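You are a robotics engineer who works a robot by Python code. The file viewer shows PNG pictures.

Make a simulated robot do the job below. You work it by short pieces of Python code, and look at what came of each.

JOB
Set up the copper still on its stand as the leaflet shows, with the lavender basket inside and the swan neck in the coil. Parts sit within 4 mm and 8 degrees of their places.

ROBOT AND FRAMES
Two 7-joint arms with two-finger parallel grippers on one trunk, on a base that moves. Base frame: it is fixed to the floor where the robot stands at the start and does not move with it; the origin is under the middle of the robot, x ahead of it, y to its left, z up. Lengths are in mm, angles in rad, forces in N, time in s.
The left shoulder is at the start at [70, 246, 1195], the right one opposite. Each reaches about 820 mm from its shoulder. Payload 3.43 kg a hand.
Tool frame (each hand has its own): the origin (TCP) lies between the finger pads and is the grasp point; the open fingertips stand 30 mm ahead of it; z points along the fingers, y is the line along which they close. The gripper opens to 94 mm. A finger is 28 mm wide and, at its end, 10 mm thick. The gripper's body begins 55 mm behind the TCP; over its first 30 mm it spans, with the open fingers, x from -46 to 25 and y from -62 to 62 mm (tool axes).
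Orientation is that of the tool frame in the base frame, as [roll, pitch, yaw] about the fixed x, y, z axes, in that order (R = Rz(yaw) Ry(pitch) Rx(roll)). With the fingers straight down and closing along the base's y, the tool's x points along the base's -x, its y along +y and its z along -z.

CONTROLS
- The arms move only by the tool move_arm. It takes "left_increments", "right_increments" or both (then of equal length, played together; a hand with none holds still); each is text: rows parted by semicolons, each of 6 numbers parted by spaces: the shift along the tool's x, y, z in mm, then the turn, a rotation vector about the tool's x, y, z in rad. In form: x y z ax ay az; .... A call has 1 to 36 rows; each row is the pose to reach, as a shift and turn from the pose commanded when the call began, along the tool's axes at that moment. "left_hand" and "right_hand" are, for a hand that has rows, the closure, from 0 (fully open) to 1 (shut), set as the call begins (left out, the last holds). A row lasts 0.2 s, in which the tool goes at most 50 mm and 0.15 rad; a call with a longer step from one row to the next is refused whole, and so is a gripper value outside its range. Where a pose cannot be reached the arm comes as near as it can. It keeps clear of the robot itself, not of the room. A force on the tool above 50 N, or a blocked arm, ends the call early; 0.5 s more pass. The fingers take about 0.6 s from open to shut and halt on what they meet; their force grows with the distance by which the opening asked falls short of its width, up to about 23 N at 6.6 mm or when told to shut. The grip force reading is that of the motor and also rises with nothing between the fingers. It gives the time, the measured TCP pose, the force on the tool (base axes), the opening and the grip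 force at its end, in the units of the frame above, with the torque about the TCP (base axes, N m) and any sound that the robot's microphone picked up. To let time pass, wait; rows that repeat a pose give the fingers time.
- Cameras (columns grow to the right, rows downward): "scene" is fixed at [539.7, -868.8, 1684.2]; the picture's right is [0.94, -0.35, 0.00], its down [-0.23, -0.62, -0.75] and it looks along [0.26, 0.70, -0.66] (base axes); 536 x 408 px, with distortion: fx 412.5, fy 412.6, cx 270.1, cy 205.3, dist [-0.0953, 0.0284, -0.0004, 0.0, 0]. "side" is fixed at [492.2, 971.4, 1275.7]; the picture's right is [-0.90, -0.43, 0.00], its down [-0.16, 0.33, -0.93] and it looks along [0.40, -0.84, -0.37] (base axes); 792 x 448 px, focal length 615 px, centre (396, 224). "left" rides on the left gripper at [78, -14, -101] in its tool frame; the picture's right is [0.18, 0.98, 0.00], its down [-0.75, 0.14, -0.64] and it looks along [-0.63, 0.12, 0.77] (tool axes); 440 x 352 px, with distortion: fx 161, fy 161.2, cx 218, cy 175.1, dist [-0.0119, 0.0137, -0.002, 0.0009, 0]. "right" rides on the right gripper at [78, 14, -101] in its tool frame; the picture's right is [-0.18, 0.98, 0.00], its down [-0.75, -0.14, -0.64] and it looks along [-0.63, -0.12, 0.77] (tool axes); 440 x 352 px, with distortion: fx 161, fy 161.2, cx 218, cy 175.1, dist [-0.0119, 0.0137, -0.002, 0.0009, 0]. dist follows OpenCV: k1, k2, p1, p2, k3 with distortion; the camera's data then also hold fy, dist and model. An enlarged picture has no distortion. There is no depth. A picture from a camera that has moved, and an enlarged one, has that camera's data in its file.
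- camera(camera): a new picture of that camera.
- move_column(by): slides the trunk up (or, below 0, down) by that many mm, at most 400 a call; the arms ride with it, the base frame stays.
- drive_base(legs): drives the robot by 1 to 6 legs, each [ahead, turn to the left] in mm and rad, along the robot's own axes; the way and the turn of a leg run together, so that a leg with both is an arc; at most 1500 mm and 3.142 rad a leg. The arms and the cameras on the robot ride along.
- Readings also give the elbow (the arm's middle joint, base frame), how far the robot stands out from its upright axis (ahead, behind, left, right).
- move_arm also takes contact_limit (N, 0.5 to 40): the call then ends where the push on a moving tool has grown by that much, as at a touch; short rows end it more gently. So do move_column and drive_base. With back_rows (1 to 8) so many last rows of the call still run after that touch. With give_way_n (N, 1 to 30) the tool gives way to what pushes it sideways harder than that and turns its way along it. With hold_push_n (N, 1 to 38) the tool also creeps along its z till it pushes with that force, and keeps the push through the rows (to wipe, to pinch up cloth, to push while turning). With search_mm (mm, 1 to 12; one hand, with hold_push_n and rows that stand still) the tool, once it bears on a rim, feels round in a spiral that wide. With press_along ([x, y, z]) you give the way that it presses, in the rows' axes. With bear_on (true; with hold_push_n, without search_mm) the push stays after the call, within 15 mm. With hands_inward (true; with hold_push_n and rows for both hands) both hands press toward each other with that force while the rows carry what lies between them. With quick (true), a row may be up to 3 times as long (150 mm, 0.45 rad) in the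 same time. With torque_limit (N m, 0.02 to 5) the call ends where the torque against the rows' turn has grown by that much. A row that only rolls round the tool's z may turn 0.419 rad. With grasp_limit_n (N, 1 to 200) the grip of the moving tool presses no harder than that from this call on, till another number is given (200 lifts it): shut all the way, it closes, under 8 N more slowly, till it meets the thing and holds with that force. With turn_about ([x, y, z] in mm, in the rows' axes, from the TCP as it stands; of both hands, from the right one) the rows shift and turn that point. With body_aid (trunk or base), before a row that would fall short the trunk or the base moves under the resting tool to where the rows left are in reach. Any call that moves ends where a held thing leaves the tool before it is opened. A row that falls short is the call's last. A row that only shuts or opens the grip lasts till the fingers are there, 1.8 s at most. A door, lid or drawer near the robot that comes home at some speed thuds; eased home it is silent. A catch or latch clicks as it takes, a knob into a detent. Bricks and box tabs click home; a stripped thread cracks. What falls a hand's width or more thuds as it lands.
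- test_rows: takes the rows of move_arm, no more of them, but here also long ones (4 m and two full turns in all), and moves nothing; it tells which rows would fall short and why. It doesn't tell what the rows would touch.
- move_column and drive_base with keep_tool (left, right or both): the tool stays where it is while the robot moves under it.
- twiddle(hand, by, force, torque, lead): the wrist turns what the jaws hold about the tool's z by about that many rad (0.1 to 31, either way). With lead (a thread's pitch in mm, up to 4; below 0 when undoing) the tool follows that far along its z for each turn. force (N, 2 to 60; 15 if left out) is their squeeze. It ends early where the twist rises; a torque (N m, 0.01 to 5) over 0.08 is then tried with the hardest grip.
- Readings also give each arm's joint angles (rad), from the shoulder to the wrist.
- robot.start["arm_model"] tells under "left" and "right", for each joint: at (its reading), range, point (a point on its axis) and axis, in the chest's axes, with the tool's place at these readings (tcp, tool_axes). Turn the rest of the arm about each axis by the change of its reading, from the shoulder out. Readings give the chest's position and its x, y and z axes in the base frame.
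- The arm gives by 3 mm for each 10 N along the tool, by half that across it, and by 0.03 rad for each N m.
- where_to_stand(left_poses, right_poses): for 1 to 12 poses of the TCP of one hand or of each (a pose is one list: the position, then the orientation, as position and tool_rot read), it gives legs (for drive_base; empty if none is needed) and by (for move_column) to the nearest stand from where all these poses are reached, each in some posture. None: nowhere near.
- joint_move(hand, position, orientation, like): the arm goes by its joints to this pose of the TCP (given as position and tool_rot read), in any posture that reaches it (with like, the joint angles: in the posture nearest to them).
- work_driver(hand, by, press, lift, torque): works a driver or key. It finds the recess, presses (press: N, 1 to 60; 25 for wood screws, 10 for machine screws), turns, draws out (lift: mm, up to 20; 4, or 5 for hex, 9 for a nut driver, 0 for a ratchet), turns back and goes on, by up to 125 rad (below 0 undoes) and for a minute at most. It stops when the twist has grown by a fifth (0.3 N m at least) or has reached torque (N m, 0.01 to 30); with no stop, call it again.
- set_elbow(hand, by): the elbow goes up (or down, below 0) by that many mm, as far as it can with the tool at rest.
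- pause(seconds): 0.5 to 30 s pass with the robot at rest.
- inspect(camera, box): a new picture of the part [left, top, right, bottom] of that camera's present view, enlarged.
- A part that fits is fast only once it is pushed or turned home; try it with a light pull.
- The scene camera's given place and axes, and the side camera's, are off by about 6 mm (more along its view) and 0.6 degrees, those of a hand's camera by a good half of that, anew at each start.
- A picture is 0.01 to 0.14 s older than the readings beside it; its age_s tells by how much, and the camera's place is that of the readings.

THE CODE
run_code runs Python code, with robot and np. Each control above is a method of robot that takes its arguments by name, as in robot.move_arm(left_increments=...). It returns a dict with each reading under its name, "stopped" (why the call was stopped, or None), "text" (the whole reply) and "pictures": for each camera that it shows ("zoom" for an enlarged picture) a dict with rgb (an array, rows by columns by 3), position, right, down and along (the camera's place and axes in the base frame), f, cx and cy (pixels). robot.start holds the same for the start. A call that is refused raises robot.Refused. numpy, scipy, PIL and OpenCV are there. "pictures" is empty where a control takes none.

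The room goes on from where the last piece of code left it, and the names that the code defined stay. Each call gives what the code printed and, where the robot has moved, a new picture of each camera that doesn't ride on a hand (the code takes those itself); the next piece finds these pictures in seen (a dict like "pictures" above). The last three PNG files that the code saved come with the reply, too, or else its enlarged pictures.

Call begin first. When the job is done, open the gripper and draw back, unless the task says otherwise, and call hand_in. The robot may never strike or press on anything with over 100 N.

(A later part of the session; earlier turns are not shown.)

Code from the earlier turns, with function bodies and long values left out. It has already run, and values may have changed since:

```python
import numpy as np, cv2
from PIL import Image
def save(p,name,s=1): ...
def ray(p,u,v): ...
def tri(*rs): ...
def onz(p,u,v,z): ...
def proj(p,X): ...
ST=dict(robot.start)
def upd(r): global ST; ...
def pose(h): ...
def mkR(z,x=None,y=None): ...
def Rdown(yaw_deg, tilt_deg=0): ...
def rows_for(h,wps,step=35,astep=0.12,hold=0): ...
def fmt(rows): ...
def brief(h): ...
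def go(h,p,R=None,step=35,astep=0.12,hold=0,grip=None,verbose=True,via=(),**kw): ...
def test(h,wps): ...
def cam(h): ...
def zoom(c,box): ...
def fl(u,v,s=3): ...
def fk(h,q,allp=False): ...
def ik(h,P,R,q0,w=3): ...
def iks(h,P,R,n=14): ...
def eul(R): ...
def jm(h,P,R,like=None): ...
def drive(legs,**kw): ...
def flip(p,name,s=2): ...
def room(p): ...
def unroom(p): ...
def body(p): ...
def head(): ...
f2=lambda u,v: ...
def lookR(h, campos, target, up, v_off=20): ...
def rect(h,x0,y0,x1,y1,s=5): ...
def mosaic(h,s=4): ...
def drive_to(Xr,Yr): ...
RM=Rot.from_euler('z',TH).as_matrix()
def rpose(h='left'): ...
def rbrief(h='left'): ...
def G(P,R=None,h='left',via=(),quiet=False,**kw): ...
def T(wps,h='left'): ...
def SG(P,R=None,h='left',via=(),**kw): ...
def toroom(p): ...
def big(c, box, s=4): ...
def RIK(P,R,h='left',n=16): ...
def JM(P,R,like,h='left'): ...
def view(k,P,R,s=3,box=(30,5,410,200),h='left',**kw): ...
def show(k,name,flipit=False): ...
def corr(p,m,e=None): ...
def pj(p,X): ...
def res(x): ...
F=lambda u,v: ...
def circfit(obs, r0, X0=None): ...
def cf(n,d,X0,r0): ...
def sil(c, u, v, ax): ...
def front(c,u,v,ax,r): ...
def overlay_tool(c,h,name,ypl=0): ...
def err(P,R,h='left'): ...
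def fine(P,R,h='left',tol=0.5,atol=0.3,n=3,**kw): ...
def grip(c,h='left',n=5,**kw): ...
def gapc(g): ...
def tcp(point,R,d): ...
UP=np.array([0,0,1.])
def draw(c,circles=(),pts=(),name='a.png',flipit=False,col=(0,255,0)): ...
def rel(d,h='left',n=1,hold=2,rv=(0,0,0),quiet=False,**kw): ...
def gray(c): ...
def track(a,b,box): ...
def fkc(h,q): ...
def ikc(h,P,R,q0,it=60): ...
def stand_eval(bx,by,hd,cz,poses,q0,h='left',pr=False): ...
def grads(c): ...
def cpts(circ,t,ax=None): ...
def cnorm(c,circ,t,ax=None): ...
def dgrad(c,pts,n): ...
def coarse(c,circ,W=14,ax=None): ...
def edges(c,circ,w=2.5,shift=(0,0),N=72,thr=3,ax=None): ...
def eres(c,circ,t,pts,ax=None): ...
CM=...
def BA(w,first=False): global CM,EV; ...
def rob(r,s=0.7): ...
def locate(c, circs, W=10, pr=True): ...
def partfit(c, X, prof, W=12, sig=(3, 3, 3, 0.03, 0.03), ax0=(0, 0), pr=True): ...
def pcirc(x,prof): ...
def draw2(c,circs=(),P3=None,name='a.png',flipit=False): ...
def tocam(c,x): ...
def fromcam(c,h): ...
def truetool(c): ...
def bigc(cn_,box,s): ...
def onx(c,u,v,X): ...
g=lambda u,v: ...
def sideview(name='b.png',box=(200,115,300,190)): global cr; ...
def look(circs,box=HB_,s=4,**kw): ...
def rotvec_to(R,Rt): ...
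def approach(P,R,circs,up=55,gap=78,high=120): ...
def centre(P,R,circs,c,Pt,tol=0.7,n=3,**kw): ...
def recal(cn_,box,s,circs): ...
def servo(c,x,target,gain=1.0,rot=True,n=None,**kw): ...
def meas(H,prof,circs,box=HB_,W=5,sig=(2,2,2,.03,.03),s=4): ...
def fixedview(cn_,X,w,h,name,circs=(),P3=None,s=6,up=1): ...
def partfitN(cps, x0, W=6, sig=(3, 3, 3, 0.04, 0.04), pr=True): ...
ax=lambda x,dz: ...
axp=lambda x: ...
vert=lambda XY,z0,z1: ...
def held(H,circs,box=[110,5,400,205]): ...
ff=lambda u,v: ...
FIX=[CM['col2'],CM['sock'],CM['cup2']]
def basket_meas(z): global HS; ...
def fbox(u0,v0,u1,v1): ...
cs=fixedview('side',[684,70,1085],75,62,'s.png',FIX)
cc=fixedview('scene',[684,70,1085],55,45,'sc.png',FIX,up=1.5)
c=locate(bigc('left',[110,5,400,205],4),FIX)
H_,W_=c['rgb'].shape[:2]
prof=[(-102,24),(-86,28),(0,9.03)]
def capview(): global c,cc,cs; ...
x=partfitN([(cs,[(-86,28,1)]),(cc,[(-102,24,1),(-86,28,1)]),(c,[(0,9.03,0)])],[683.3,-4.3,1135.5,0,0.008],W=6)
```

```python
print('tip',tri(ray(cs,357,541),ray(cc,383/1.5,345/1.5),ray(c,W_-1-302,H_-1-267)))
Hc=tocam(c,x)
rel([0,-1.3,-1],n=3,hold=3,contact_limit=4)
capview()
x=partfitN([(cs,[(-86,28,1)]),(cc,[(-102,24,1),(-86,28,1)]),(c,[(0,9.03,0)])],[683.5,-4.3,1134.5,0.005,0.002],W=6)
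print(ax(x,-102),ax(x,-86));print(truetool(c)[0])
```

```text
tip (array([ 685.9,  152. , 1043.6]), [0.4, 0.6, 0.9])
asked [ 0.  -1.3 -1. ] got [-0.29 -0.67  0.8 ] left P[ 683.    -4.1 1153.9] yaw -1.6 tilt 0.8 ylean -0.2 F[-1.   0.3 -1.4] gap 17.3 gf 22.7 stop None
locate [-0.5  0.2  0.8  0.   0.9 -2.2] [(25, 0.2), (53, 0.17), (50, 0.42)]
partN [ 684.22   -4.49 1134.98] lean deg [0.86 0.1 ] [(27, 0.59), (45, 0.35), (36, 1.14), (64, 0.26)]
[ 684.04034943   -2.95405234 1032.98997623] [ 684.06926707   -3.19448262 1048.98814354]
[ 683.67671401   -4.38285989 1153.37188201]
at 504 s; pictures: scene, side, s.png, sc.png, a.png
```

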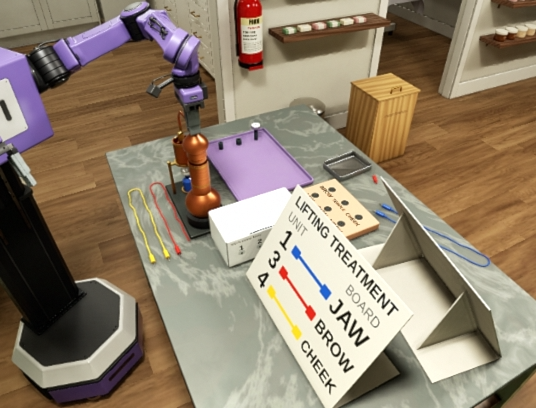

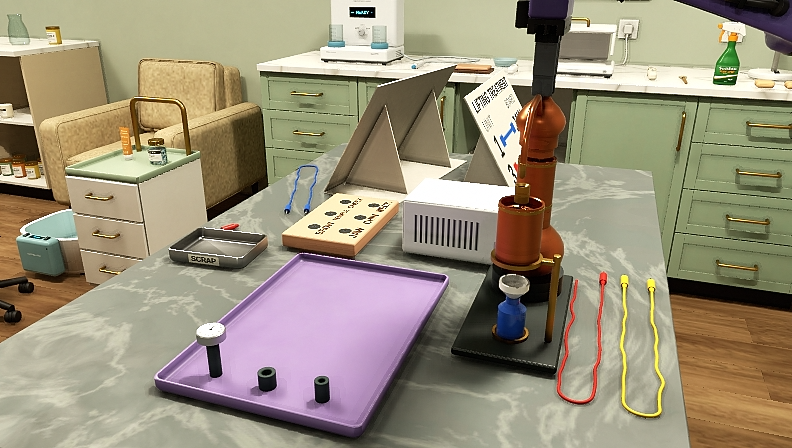

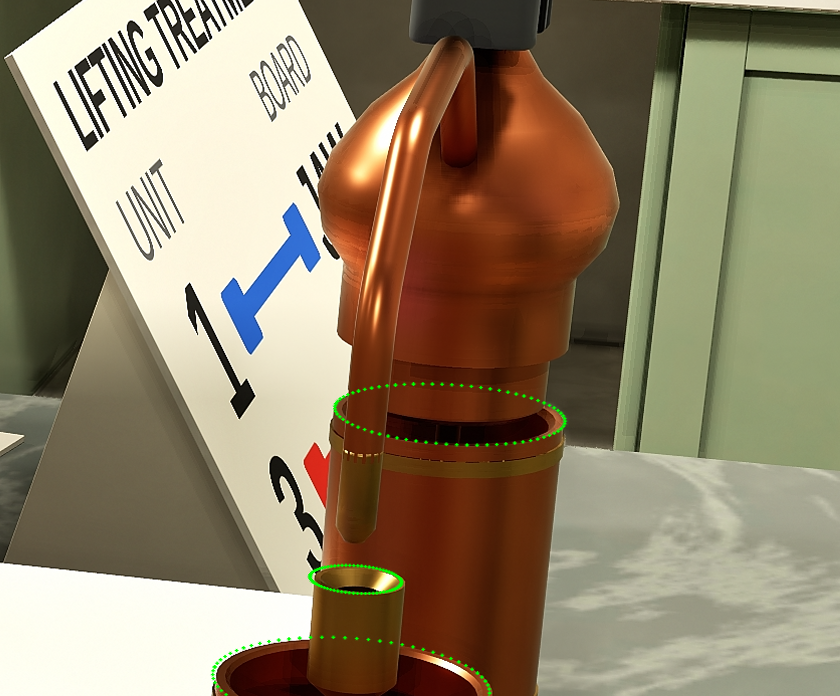

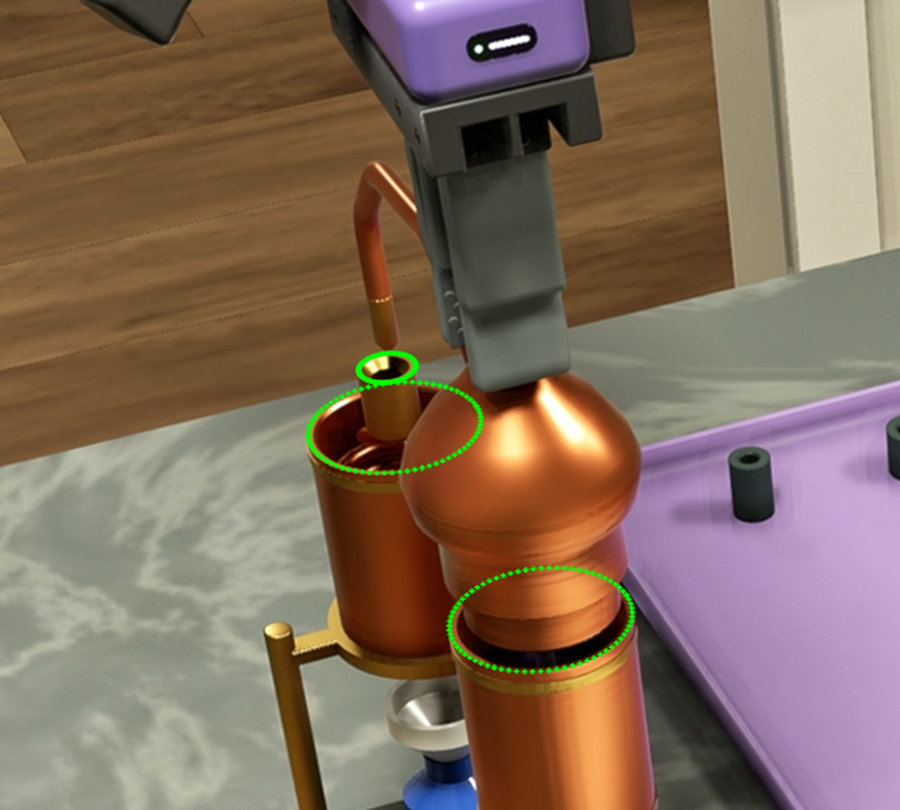

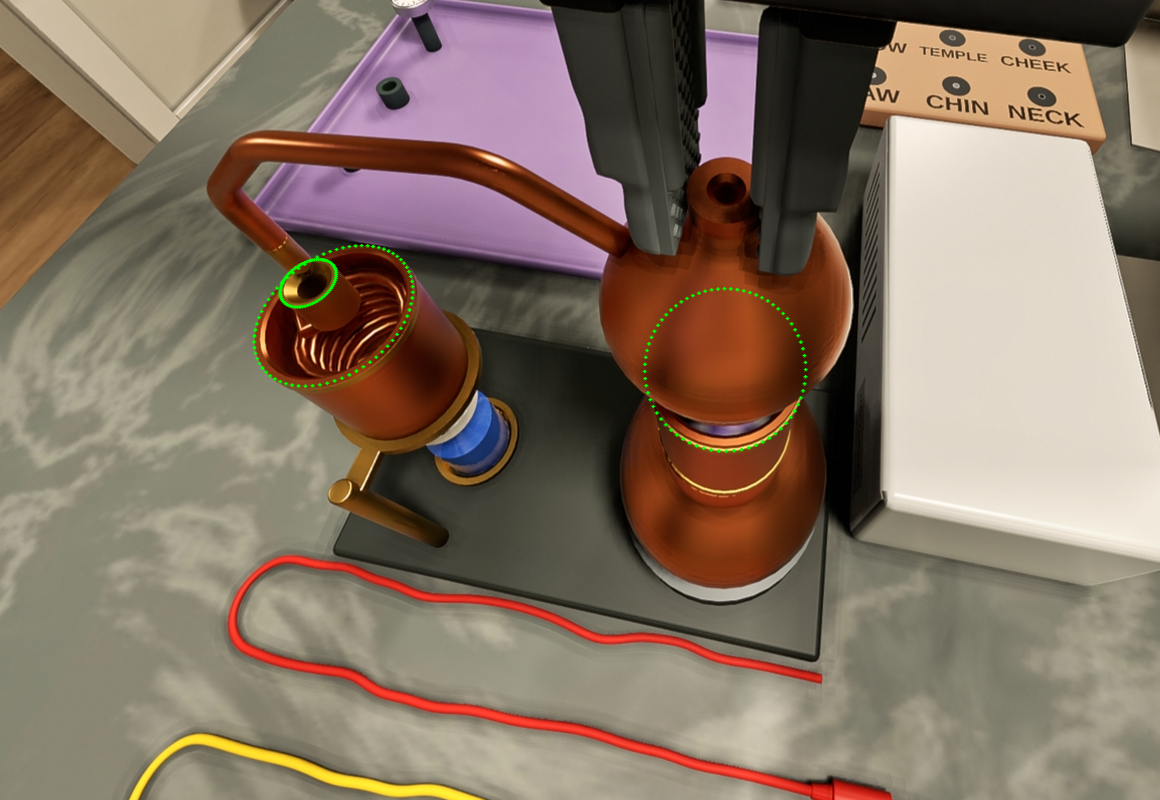

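```python
P,R=rpose()
ds=[np.array([-0.8,-0.5,0])*min(1,i/2)+np.array([0,0,-1.0*i]) for i in range(1,12)]
rows=[np.r_[R.T@d,0,0,0] for d in ds];rows+=[rows[-1]]*3
r=upd(robot.move_arm(left_increments=fmt(rows),contact_limit=3.5));print(rbrief(),ST.get('left_ft_torque'))
capview()
```

```text
left P[ 683.1   -5.6 1141.9] yaw -1.6 tilt 0.8 ylean -0.1 F[-0.8  0.6 -1.8] gap 17.3 gf 23.3 stop None None
locate [-0.6 -0.6  0.   1.2 -1.   0. ] [(17, 0.19), (54, 0.26), (61, 0.42)]
at 507 s; pictures: scene, side, s.png, sc.png, a.png
```

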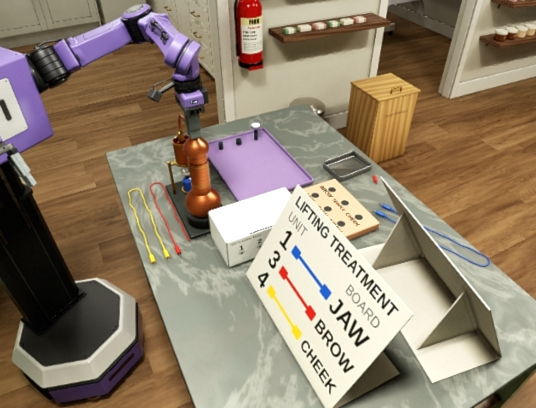

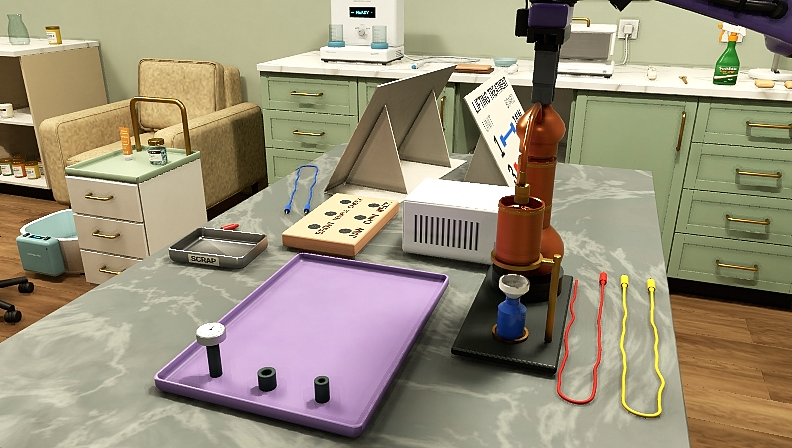

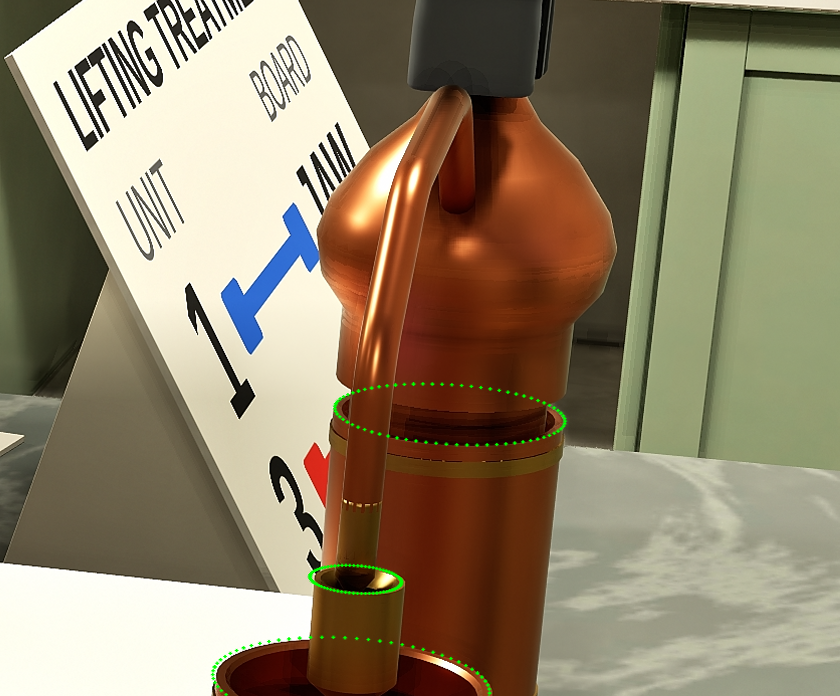

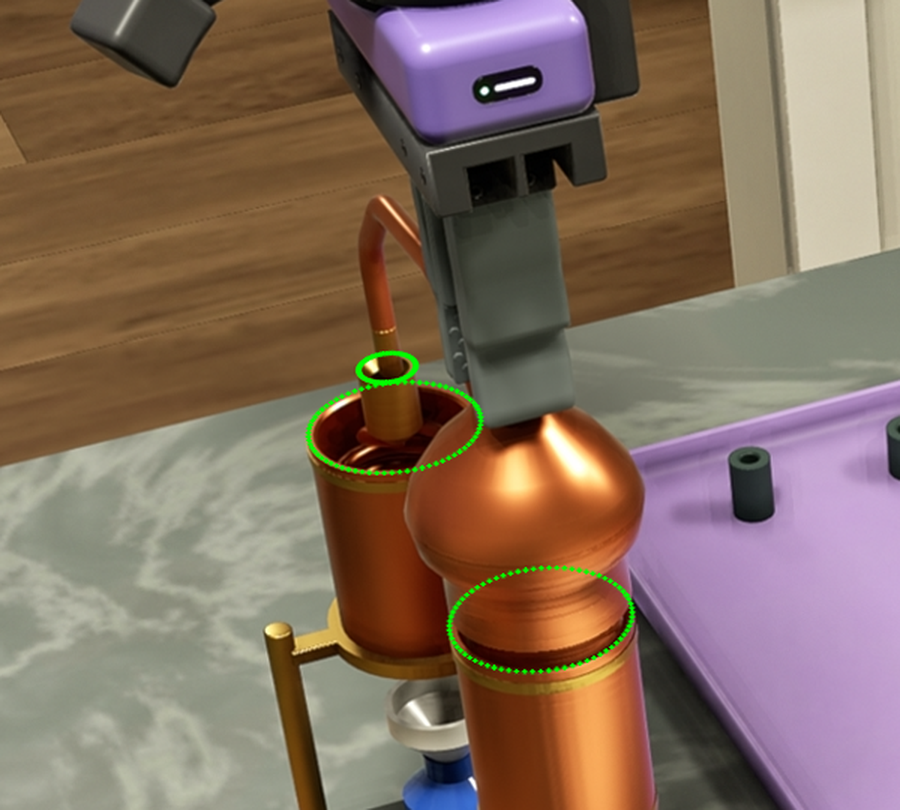

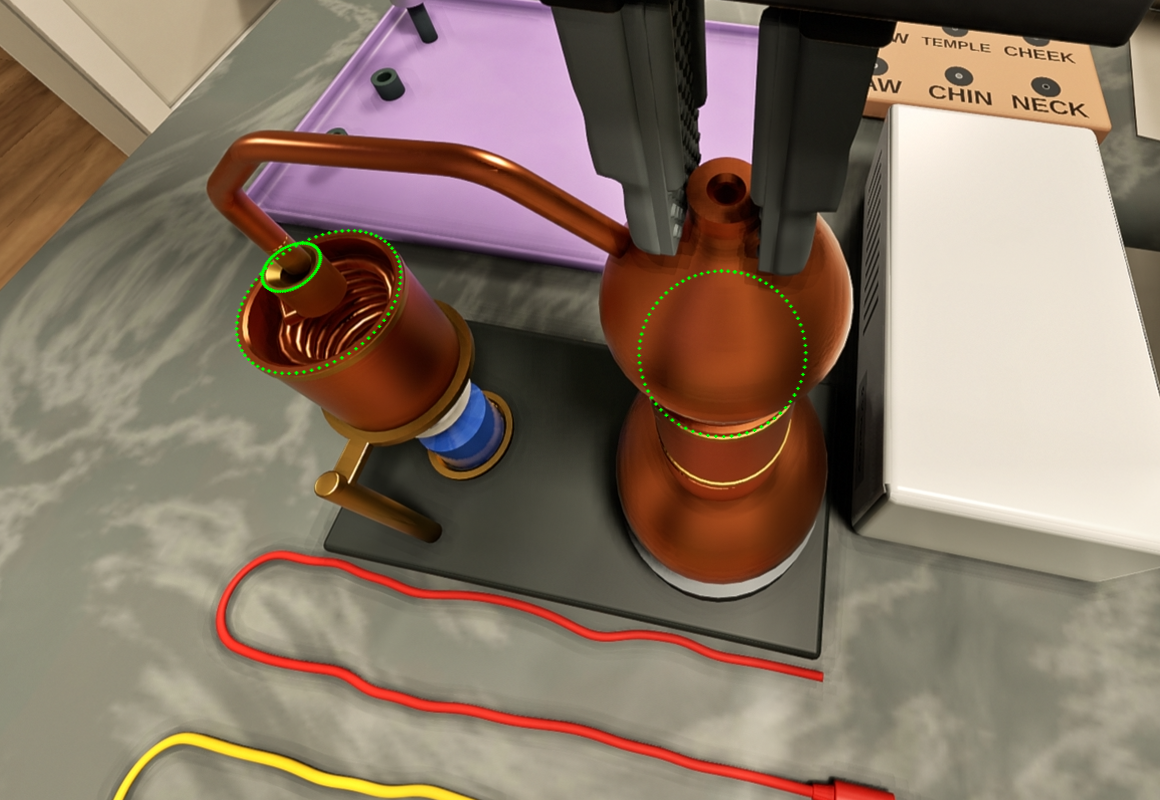

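```python
P,R=rpose()
ds=[np.array([0,0.6,0])*min(1,i/2)+np.array([0,0,-0.8*i]) for i in range(1,14)]
rows=[np.r_[R.T@d,0,0,0] for d in ds];rows+=[rows[-1]]*3
r=upd(robot.move_arm(left_increments=fmt(rows),contact_limit=4));print(rbrief())
r=upd(robot.pause(seconds=0.6));print(rbrief())
capview()
```

```text
left P[ 682.5   -5.1 1134.3] yaw -1.5 tilt 0.8 ylean 0.0 F[ 0.6 -0.2 -1.7] gap 17.3 gf 22.7 stop stopped in row 14 (left hand): the force on the tool changed by as much as was asked; the commanded pose now lies on the row's line, as far along as the tool got
left P[ 682.5   -5.1 1134.4] yaw -1.4 tilt 0.8 ylean 0.0 F[ 0.4 -0.2 -2.1] gap 17.3 gf 23.1 stop None
locate [-0.1  0.5  0.2 -1.1 -0.1 -0.8] [(23, 0.27), (29, 0.67), (61, 0.31)]
at 511 s; pictures: scene, side, s.png, sc.png, a.png
```

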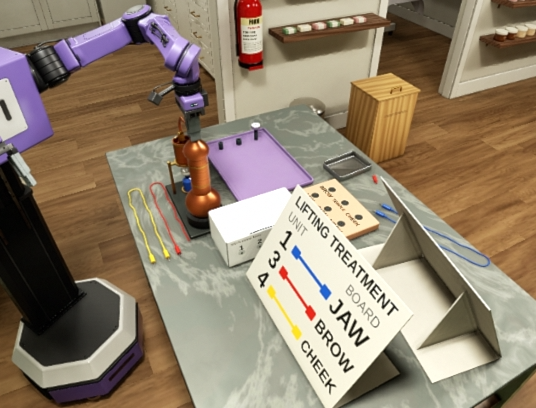

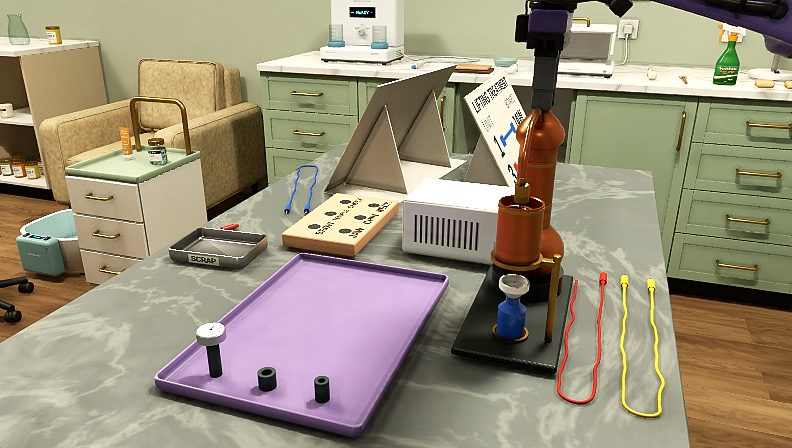

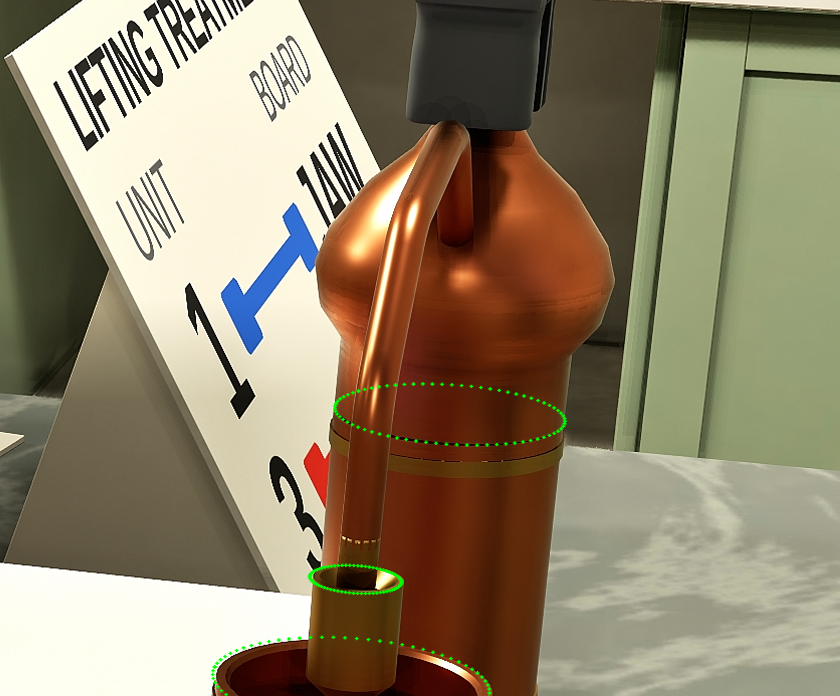

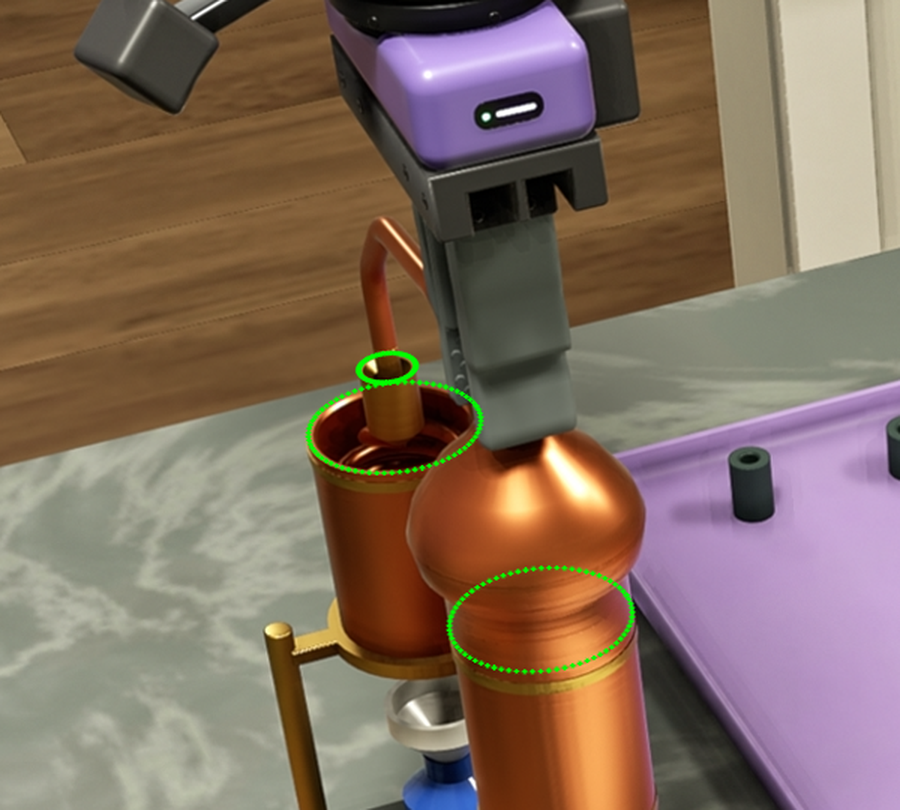

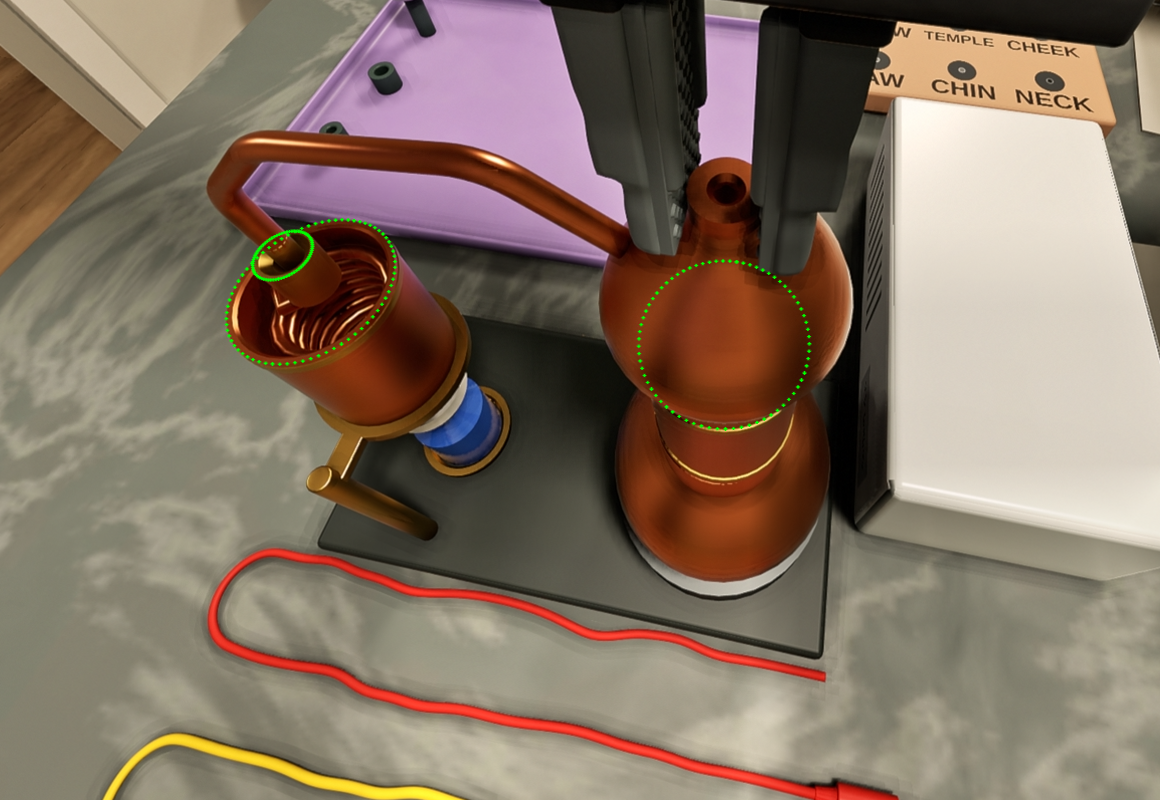

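```python
grip(gapc(30),n=6)
r=upd(robot.pause(seconds=0.6));print(rbrief())
rel([0,0,50],n=8,hold=2,contact_limit=5)
cs=fixedview('side',[684,70,1075],70,62,'s.png',FIX)
cc=fixedview('scene',[684,70,1075],50,45,'sc.png',FIX,up=1.5)
c=locate(bigc('left',[110,5,400,205],4),[CM['cup2'],CM['sock']])
draw2(c,FIX,name='a.png',flipit=True)
x=partfitN([(cs,[(0,9.03,0)]),(cc,[(0,9.03,0)]),(c,[(0,9.03,0)])],[683,-4.9,1116,0,0],W=6,sig=(3,3,3,.005,.005))
```

```text
left P[ 682.6   -5.2 1134.3] yaw -1.4 tilt 0.8 ylean 0.0 F[ 0.   0.  -0.7] gap 29.7 gf 0.1 stop None
left P[ 682.6   -5.2 1134.3] yaw -1.4 tilt 0.8 ylean 0.0 F[0.2 0.9 0.4] gap 29.7 gf 0.1 stop None
asked [ 0  0 50] got [ 0.41 -0.76 50.3 ] left P[ 683.    -6.  1184.6] yaw -1.3 tilt 0.8 ylean -0.1 F[ 0.  -0.6 -0.7] gap 29.7 gf 0.0 stop None
locate [ 0.5  0.5 -0.5 -1.   0.9  0.4] [(56, 0.32), (56, 0.19)]
partN [ 683.45   -4.81 1115.83] lean deg [-0.03  0.04] [(89, 0.26), (86, 1.0), (94, 0.51)]
at 516 s; pictures: scene, side, s.png, sc.png, a.png
```

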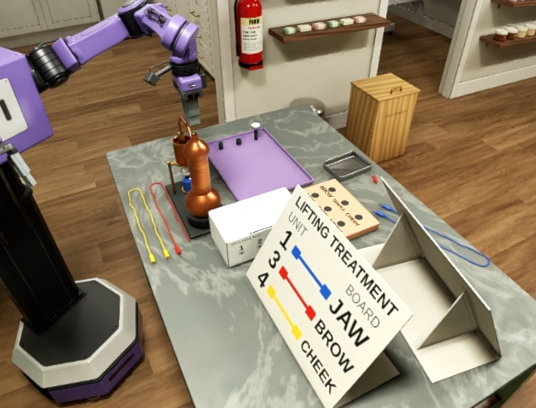

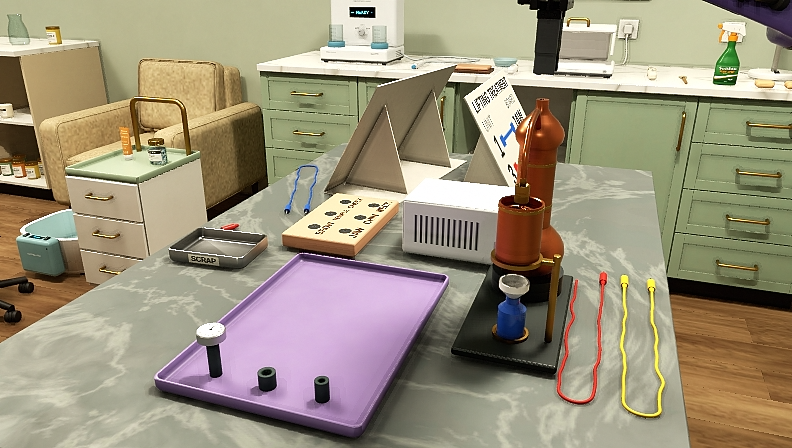

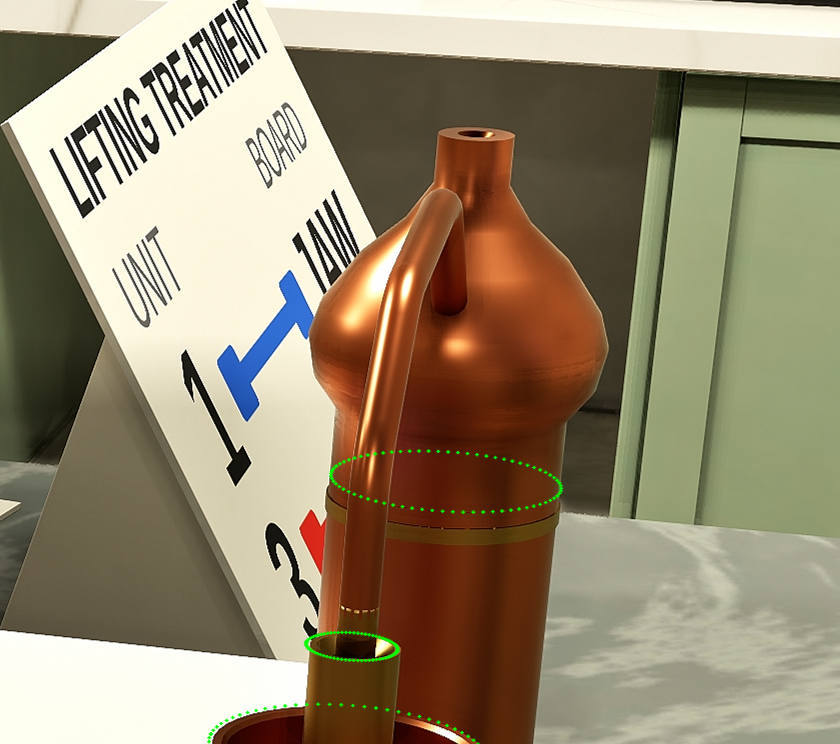

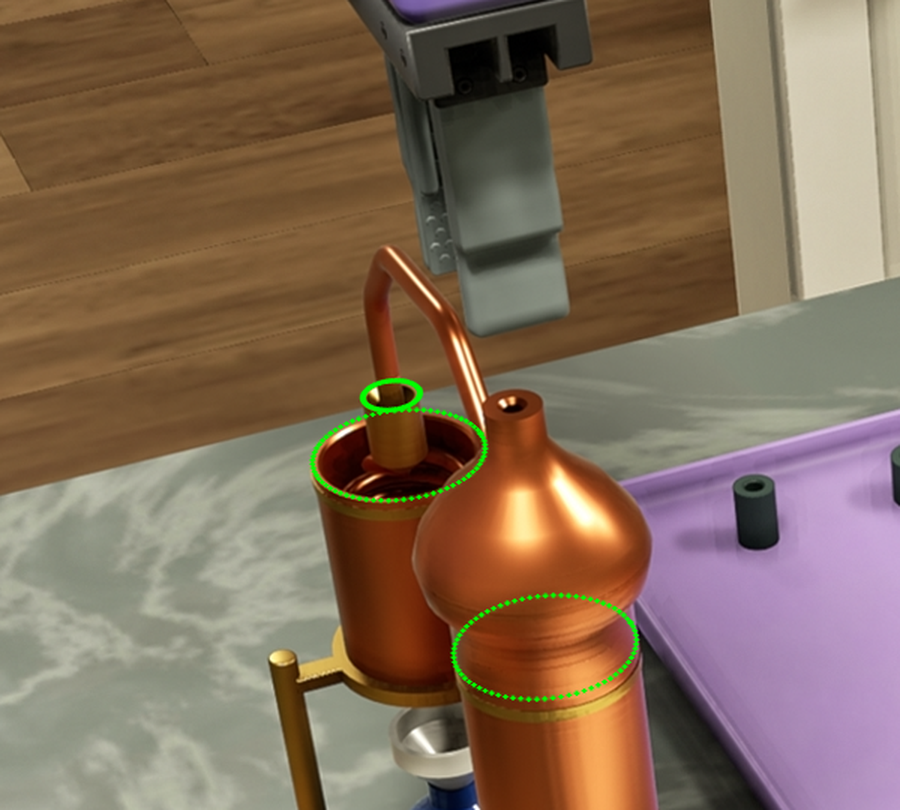

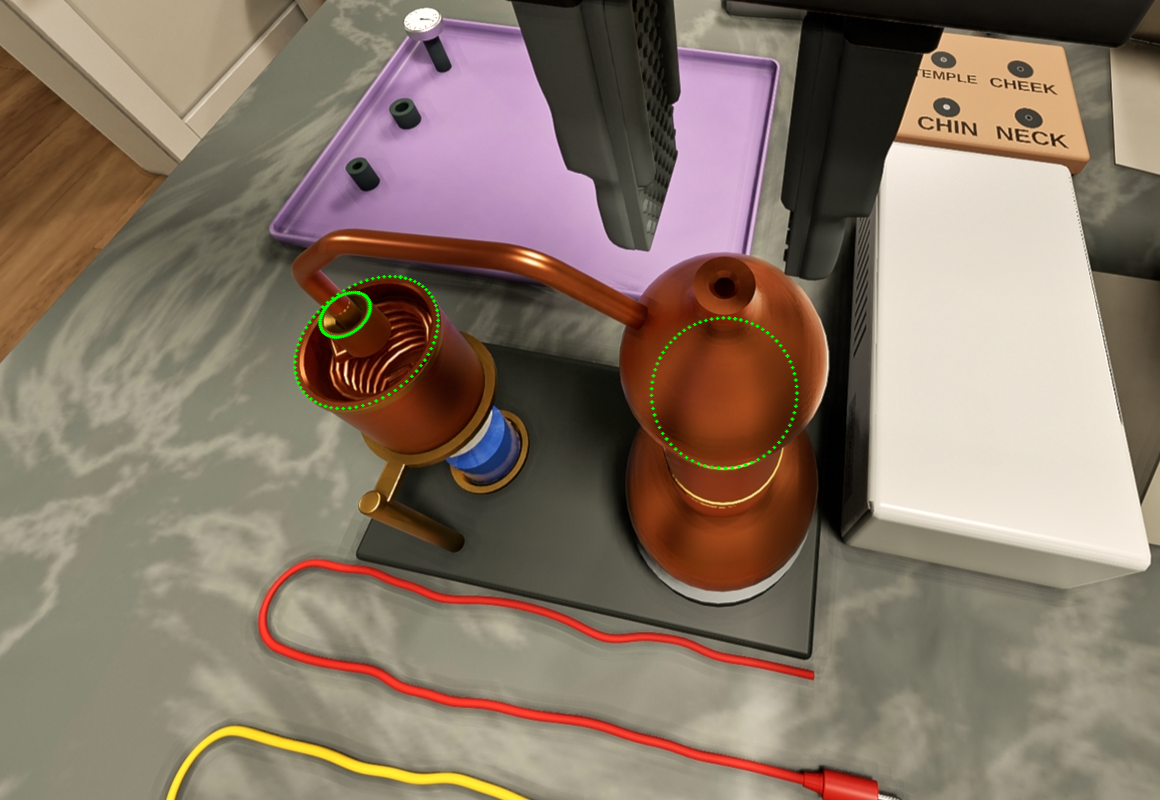

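```python
CM['cap2']=np.array([683.45,-4.81,1115.83,9.03])
TH=np.array([1030.05,349.4,863.3]); THp=np.array([683.45,-4.81,1123.0])
for yaw,tilt in [(-10,10),(-10,15),(-10,25),(0,15),(0,25),(10,20)]:
    R=Rdown(yaw,tilt);P=tcp(TH,R,20);P2=tcp(THp,R,20)
    t=T([(np.array([690,0,1230.]),R),(np.array([850,200,1200.]),R),(P+UP*120,R),(P,R),(P+UP*120,R),(np.array([850,200,1230.]),R),(P2+UP*90,R),(P2,R)])
    print(yaw,tilt,P.round(1),t[:400])
print(ST['left_joint_angles'] if 'left_joint_angles' in ST else [k for k in ST.keys()])
```

```text
-10 10 [1026.6  350.   883. ] left hand would fall short: row 10, 11 (row 10: the arm is stretched; short by 48.0 mm and 0.0 rad; another posture of the arm reaches the last pose; with body_aid the robot looks for a place from which the rows are in reach)
-10 15 [1025.   350.3  882.6] every row is in reach
-10 25 [1021.7  350.9  881.4] every row is in reach
0 15 [1024.9  349.4  882.6] every row is in reach
0 25 [1021.6  349.4  881.4] every row is in reach
10 20 [1023.3  348.2  882.1] every row is in reach
['stopped', 'text', 't', 'left_position', 'left_tool_rot', 'left_ft_force', 'left_wrist_torque', 'left_finger_gap', 'left_grasp_force', 'left_joint angles', 'left_elbow', 'right_position', 'right_tool_rot', 'right_ft_force', 'right_wrist_torque', 'right_finger_gap', 'right_grasp_force', 'right_joint angles', 'right_elbow', 'trunk travel left (down, up)', 'robot x, y, heading', 'stands out', 'chest position', 'chest axes', 'pictures', 'arm_model', "right joints allow a turn about the tool's z of", "left joints allow a turn about the tool's z of", 'left hand out of reach, approached as far as the arm can', 'left_mean force', 'right_mean force', 'stopped in row 14 (left hand)', 'stopped in row 11 (left hand)', 'stopped in row 7 (left hand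)', 'stopped in row 20 (left hand)', 'stopped in row 25 (left hand)', 'stopped in row 18 (left hand)', 'stopped in row 27 (left hand)']
at 516 s; pictures: scene, side
```

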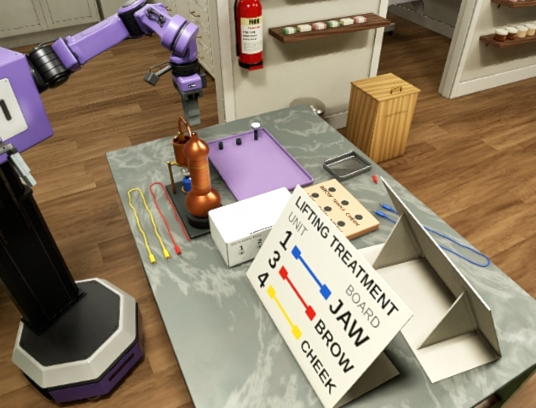

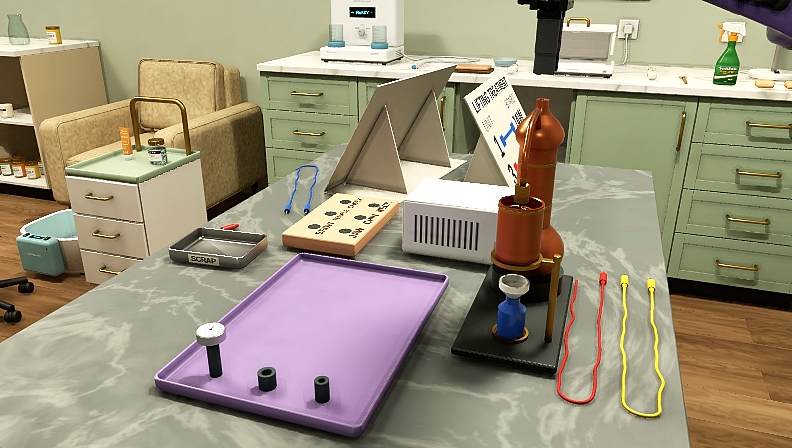

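```python
Rt_=Rdown(-5,22);Pth=tcp(TH,Rt_,20)
SG([690,0,1225],Rdown(-3,8),step=20)
SG([900,330,1150],Rt_,via=[([760,160,1225],Rdown(-5,15))],step=30,grip=gapc(56))
print(RM.T@np.array(ST['left_elbow']))
c,Pt,Rt=approach(Pth,Rt_,[CM['thermo']],up=45,gap=56,high=120)
print(RM.T@np.array(ST['left_elbow']))
draw2(c,[CM['thermo']],name='a.png',flipit=True)
cs=fixedview('side',[1030,349,860],45,55,'s.png',[CM['thermo']])
```

```text
left P[ 690.2    1.6 1224. ] yaw -3.1 tilt 7.8 ylean -0.3 F[-0.9  1.  -0.2] gap 29.7 gf 0.0 stop None
left P[ 898.4  328.1 1153.2] yaw -5.2 tilt 21.9 ylean 0.4 F[0.6 0.3 0.2] gap 55.4 gf 0.1 stop None
[ 596.92984899  511.6191214  1160.5       ]
left P[1024.5  350.3 1001.3] yaw -4.9 tilt 22.2 ylean -0.1 F[-0.1 -0.9 -0.8] gap 55.4 gf 0.0 stop None
left P[1021.2  350.   926.9] yaw -4.9 tilt 22.3 ylean 0.0 F[ 0.3 -0.5 -0.2] gap 55.4 gf 0.1 stop None
locate [ 0.6  0.2  0.5 -0.5  0.8  0.5] [(64, 0.24)]
true [1021.8  350.8  926.9] want [1022.6  350.1  926.8]
[ 654.6312449   426.61695137 1248.6       ]
at 525 s; pictures: scene, side, a.png, s.png
```

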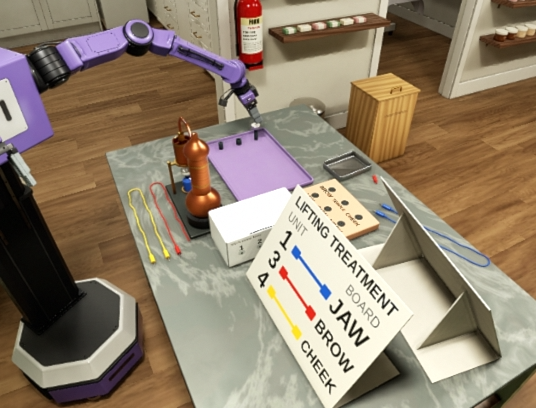

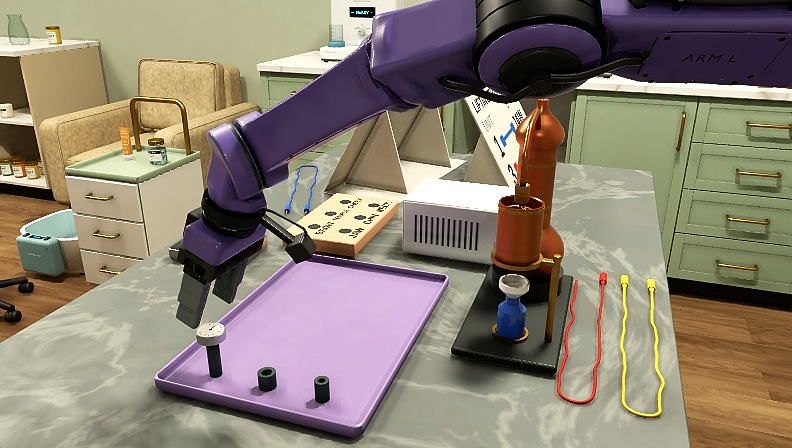

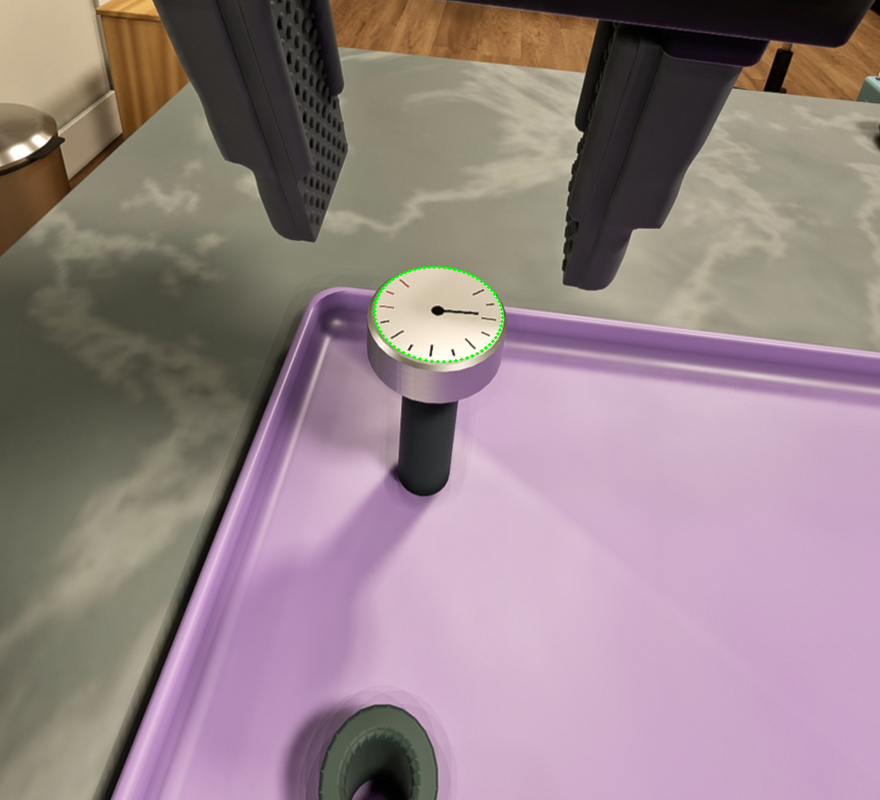

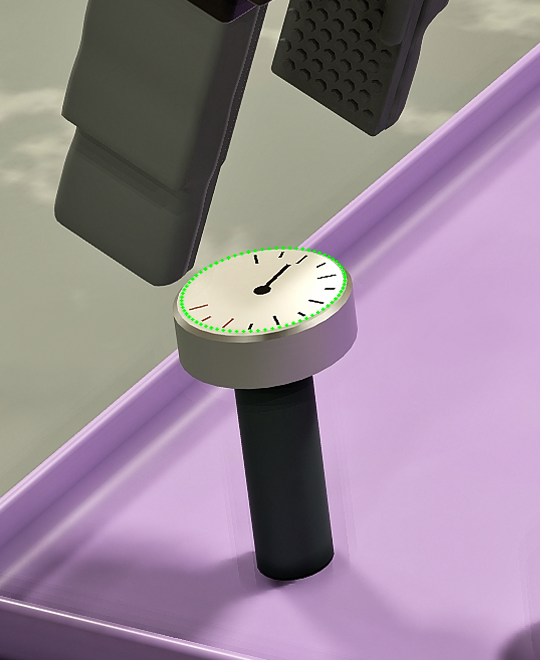

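```python
H_,W_=c['rgb'].shape[:2]
a=onz(c,W_-1-437,H_-1-310,870.5);b=onz(c,W_-1-478,H_-1-313,870.5);print(a,b,np.degrees(np.arctan2(*(b-a)[1::-1])))
rel(Pth-Pt,n=9,hold=3,contact_limit=4)
c,Pt,Rt=look([CM['thermo']]);print(Pt.round(1),Pth.round(1))
c,Pt=centre(Pth,Rt_,[CM['thermo']],c,Pt,tol=0.6)
draw2(c,[CM['thermo']],name='a.png',flipit=True)
cs=fixedview('side',[1030,349,860],45,55,'s.png',[CM['thermo']])
```

```text
[1029.7  349.7  870.5] [1030.3  339.2  870.5] -86.72951207681695
asked [  0.81  -0.71 -45.02] got [  1.27   0.44 -45.5 ] left P[1022.5  350.4  881.4] yaw -4.9 tilt 22.3 ylean 0.0 F[-0.7 -0.3  0.2] gap 55.4 gf 0.0 stop None
locate [ 0.6  0.1  1.2  0.   0.4 -0.3] [(57, 0.3)]
[1023.5  351.1  880.9] [1022.6  350.1  881.8]
locate [-0.1 -0.3  0.8  0.3  0.   0.2] [(50, 0.16)]
true [1022.9  349.   882. ] want [1022.6  350.1  881.8]
locate [ 0.2  0.7  1.3  0.   0.  -0.5] [(60, 0.33)]
true [1023.9  350.4  882.5] want [1022.6  350.1  881.8]
at 529 s; pictures: scene, side, a.png, s.png
```

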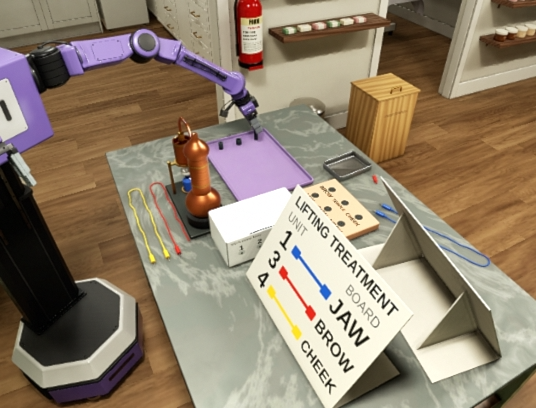

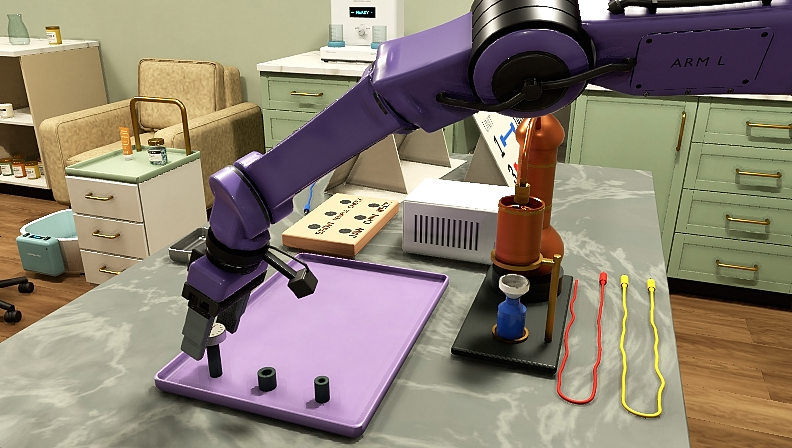

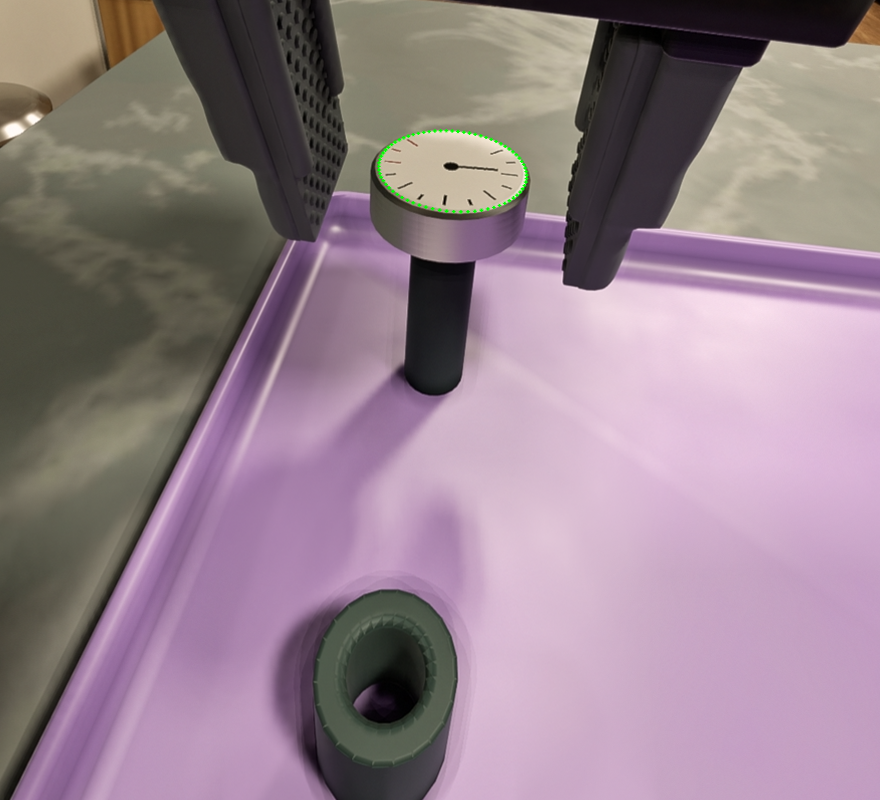

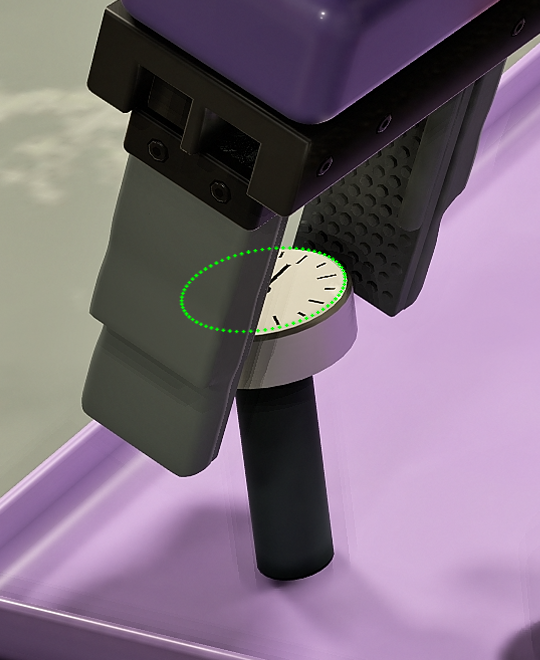

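```python
import os
for n in ['leaf1.png','leaf2.png']:
    im=Image.open(n);print(os.path.abspath(n),im.size);im.save('re_'+n)
```

```text
/workdir/runs/start0/leaf1.png (1600, 1200)
/workdir/runs/start0/leaf2.png (1350, 1800)
at 529 s; pictures: re_leaf1.png, re_leaf2.png
```

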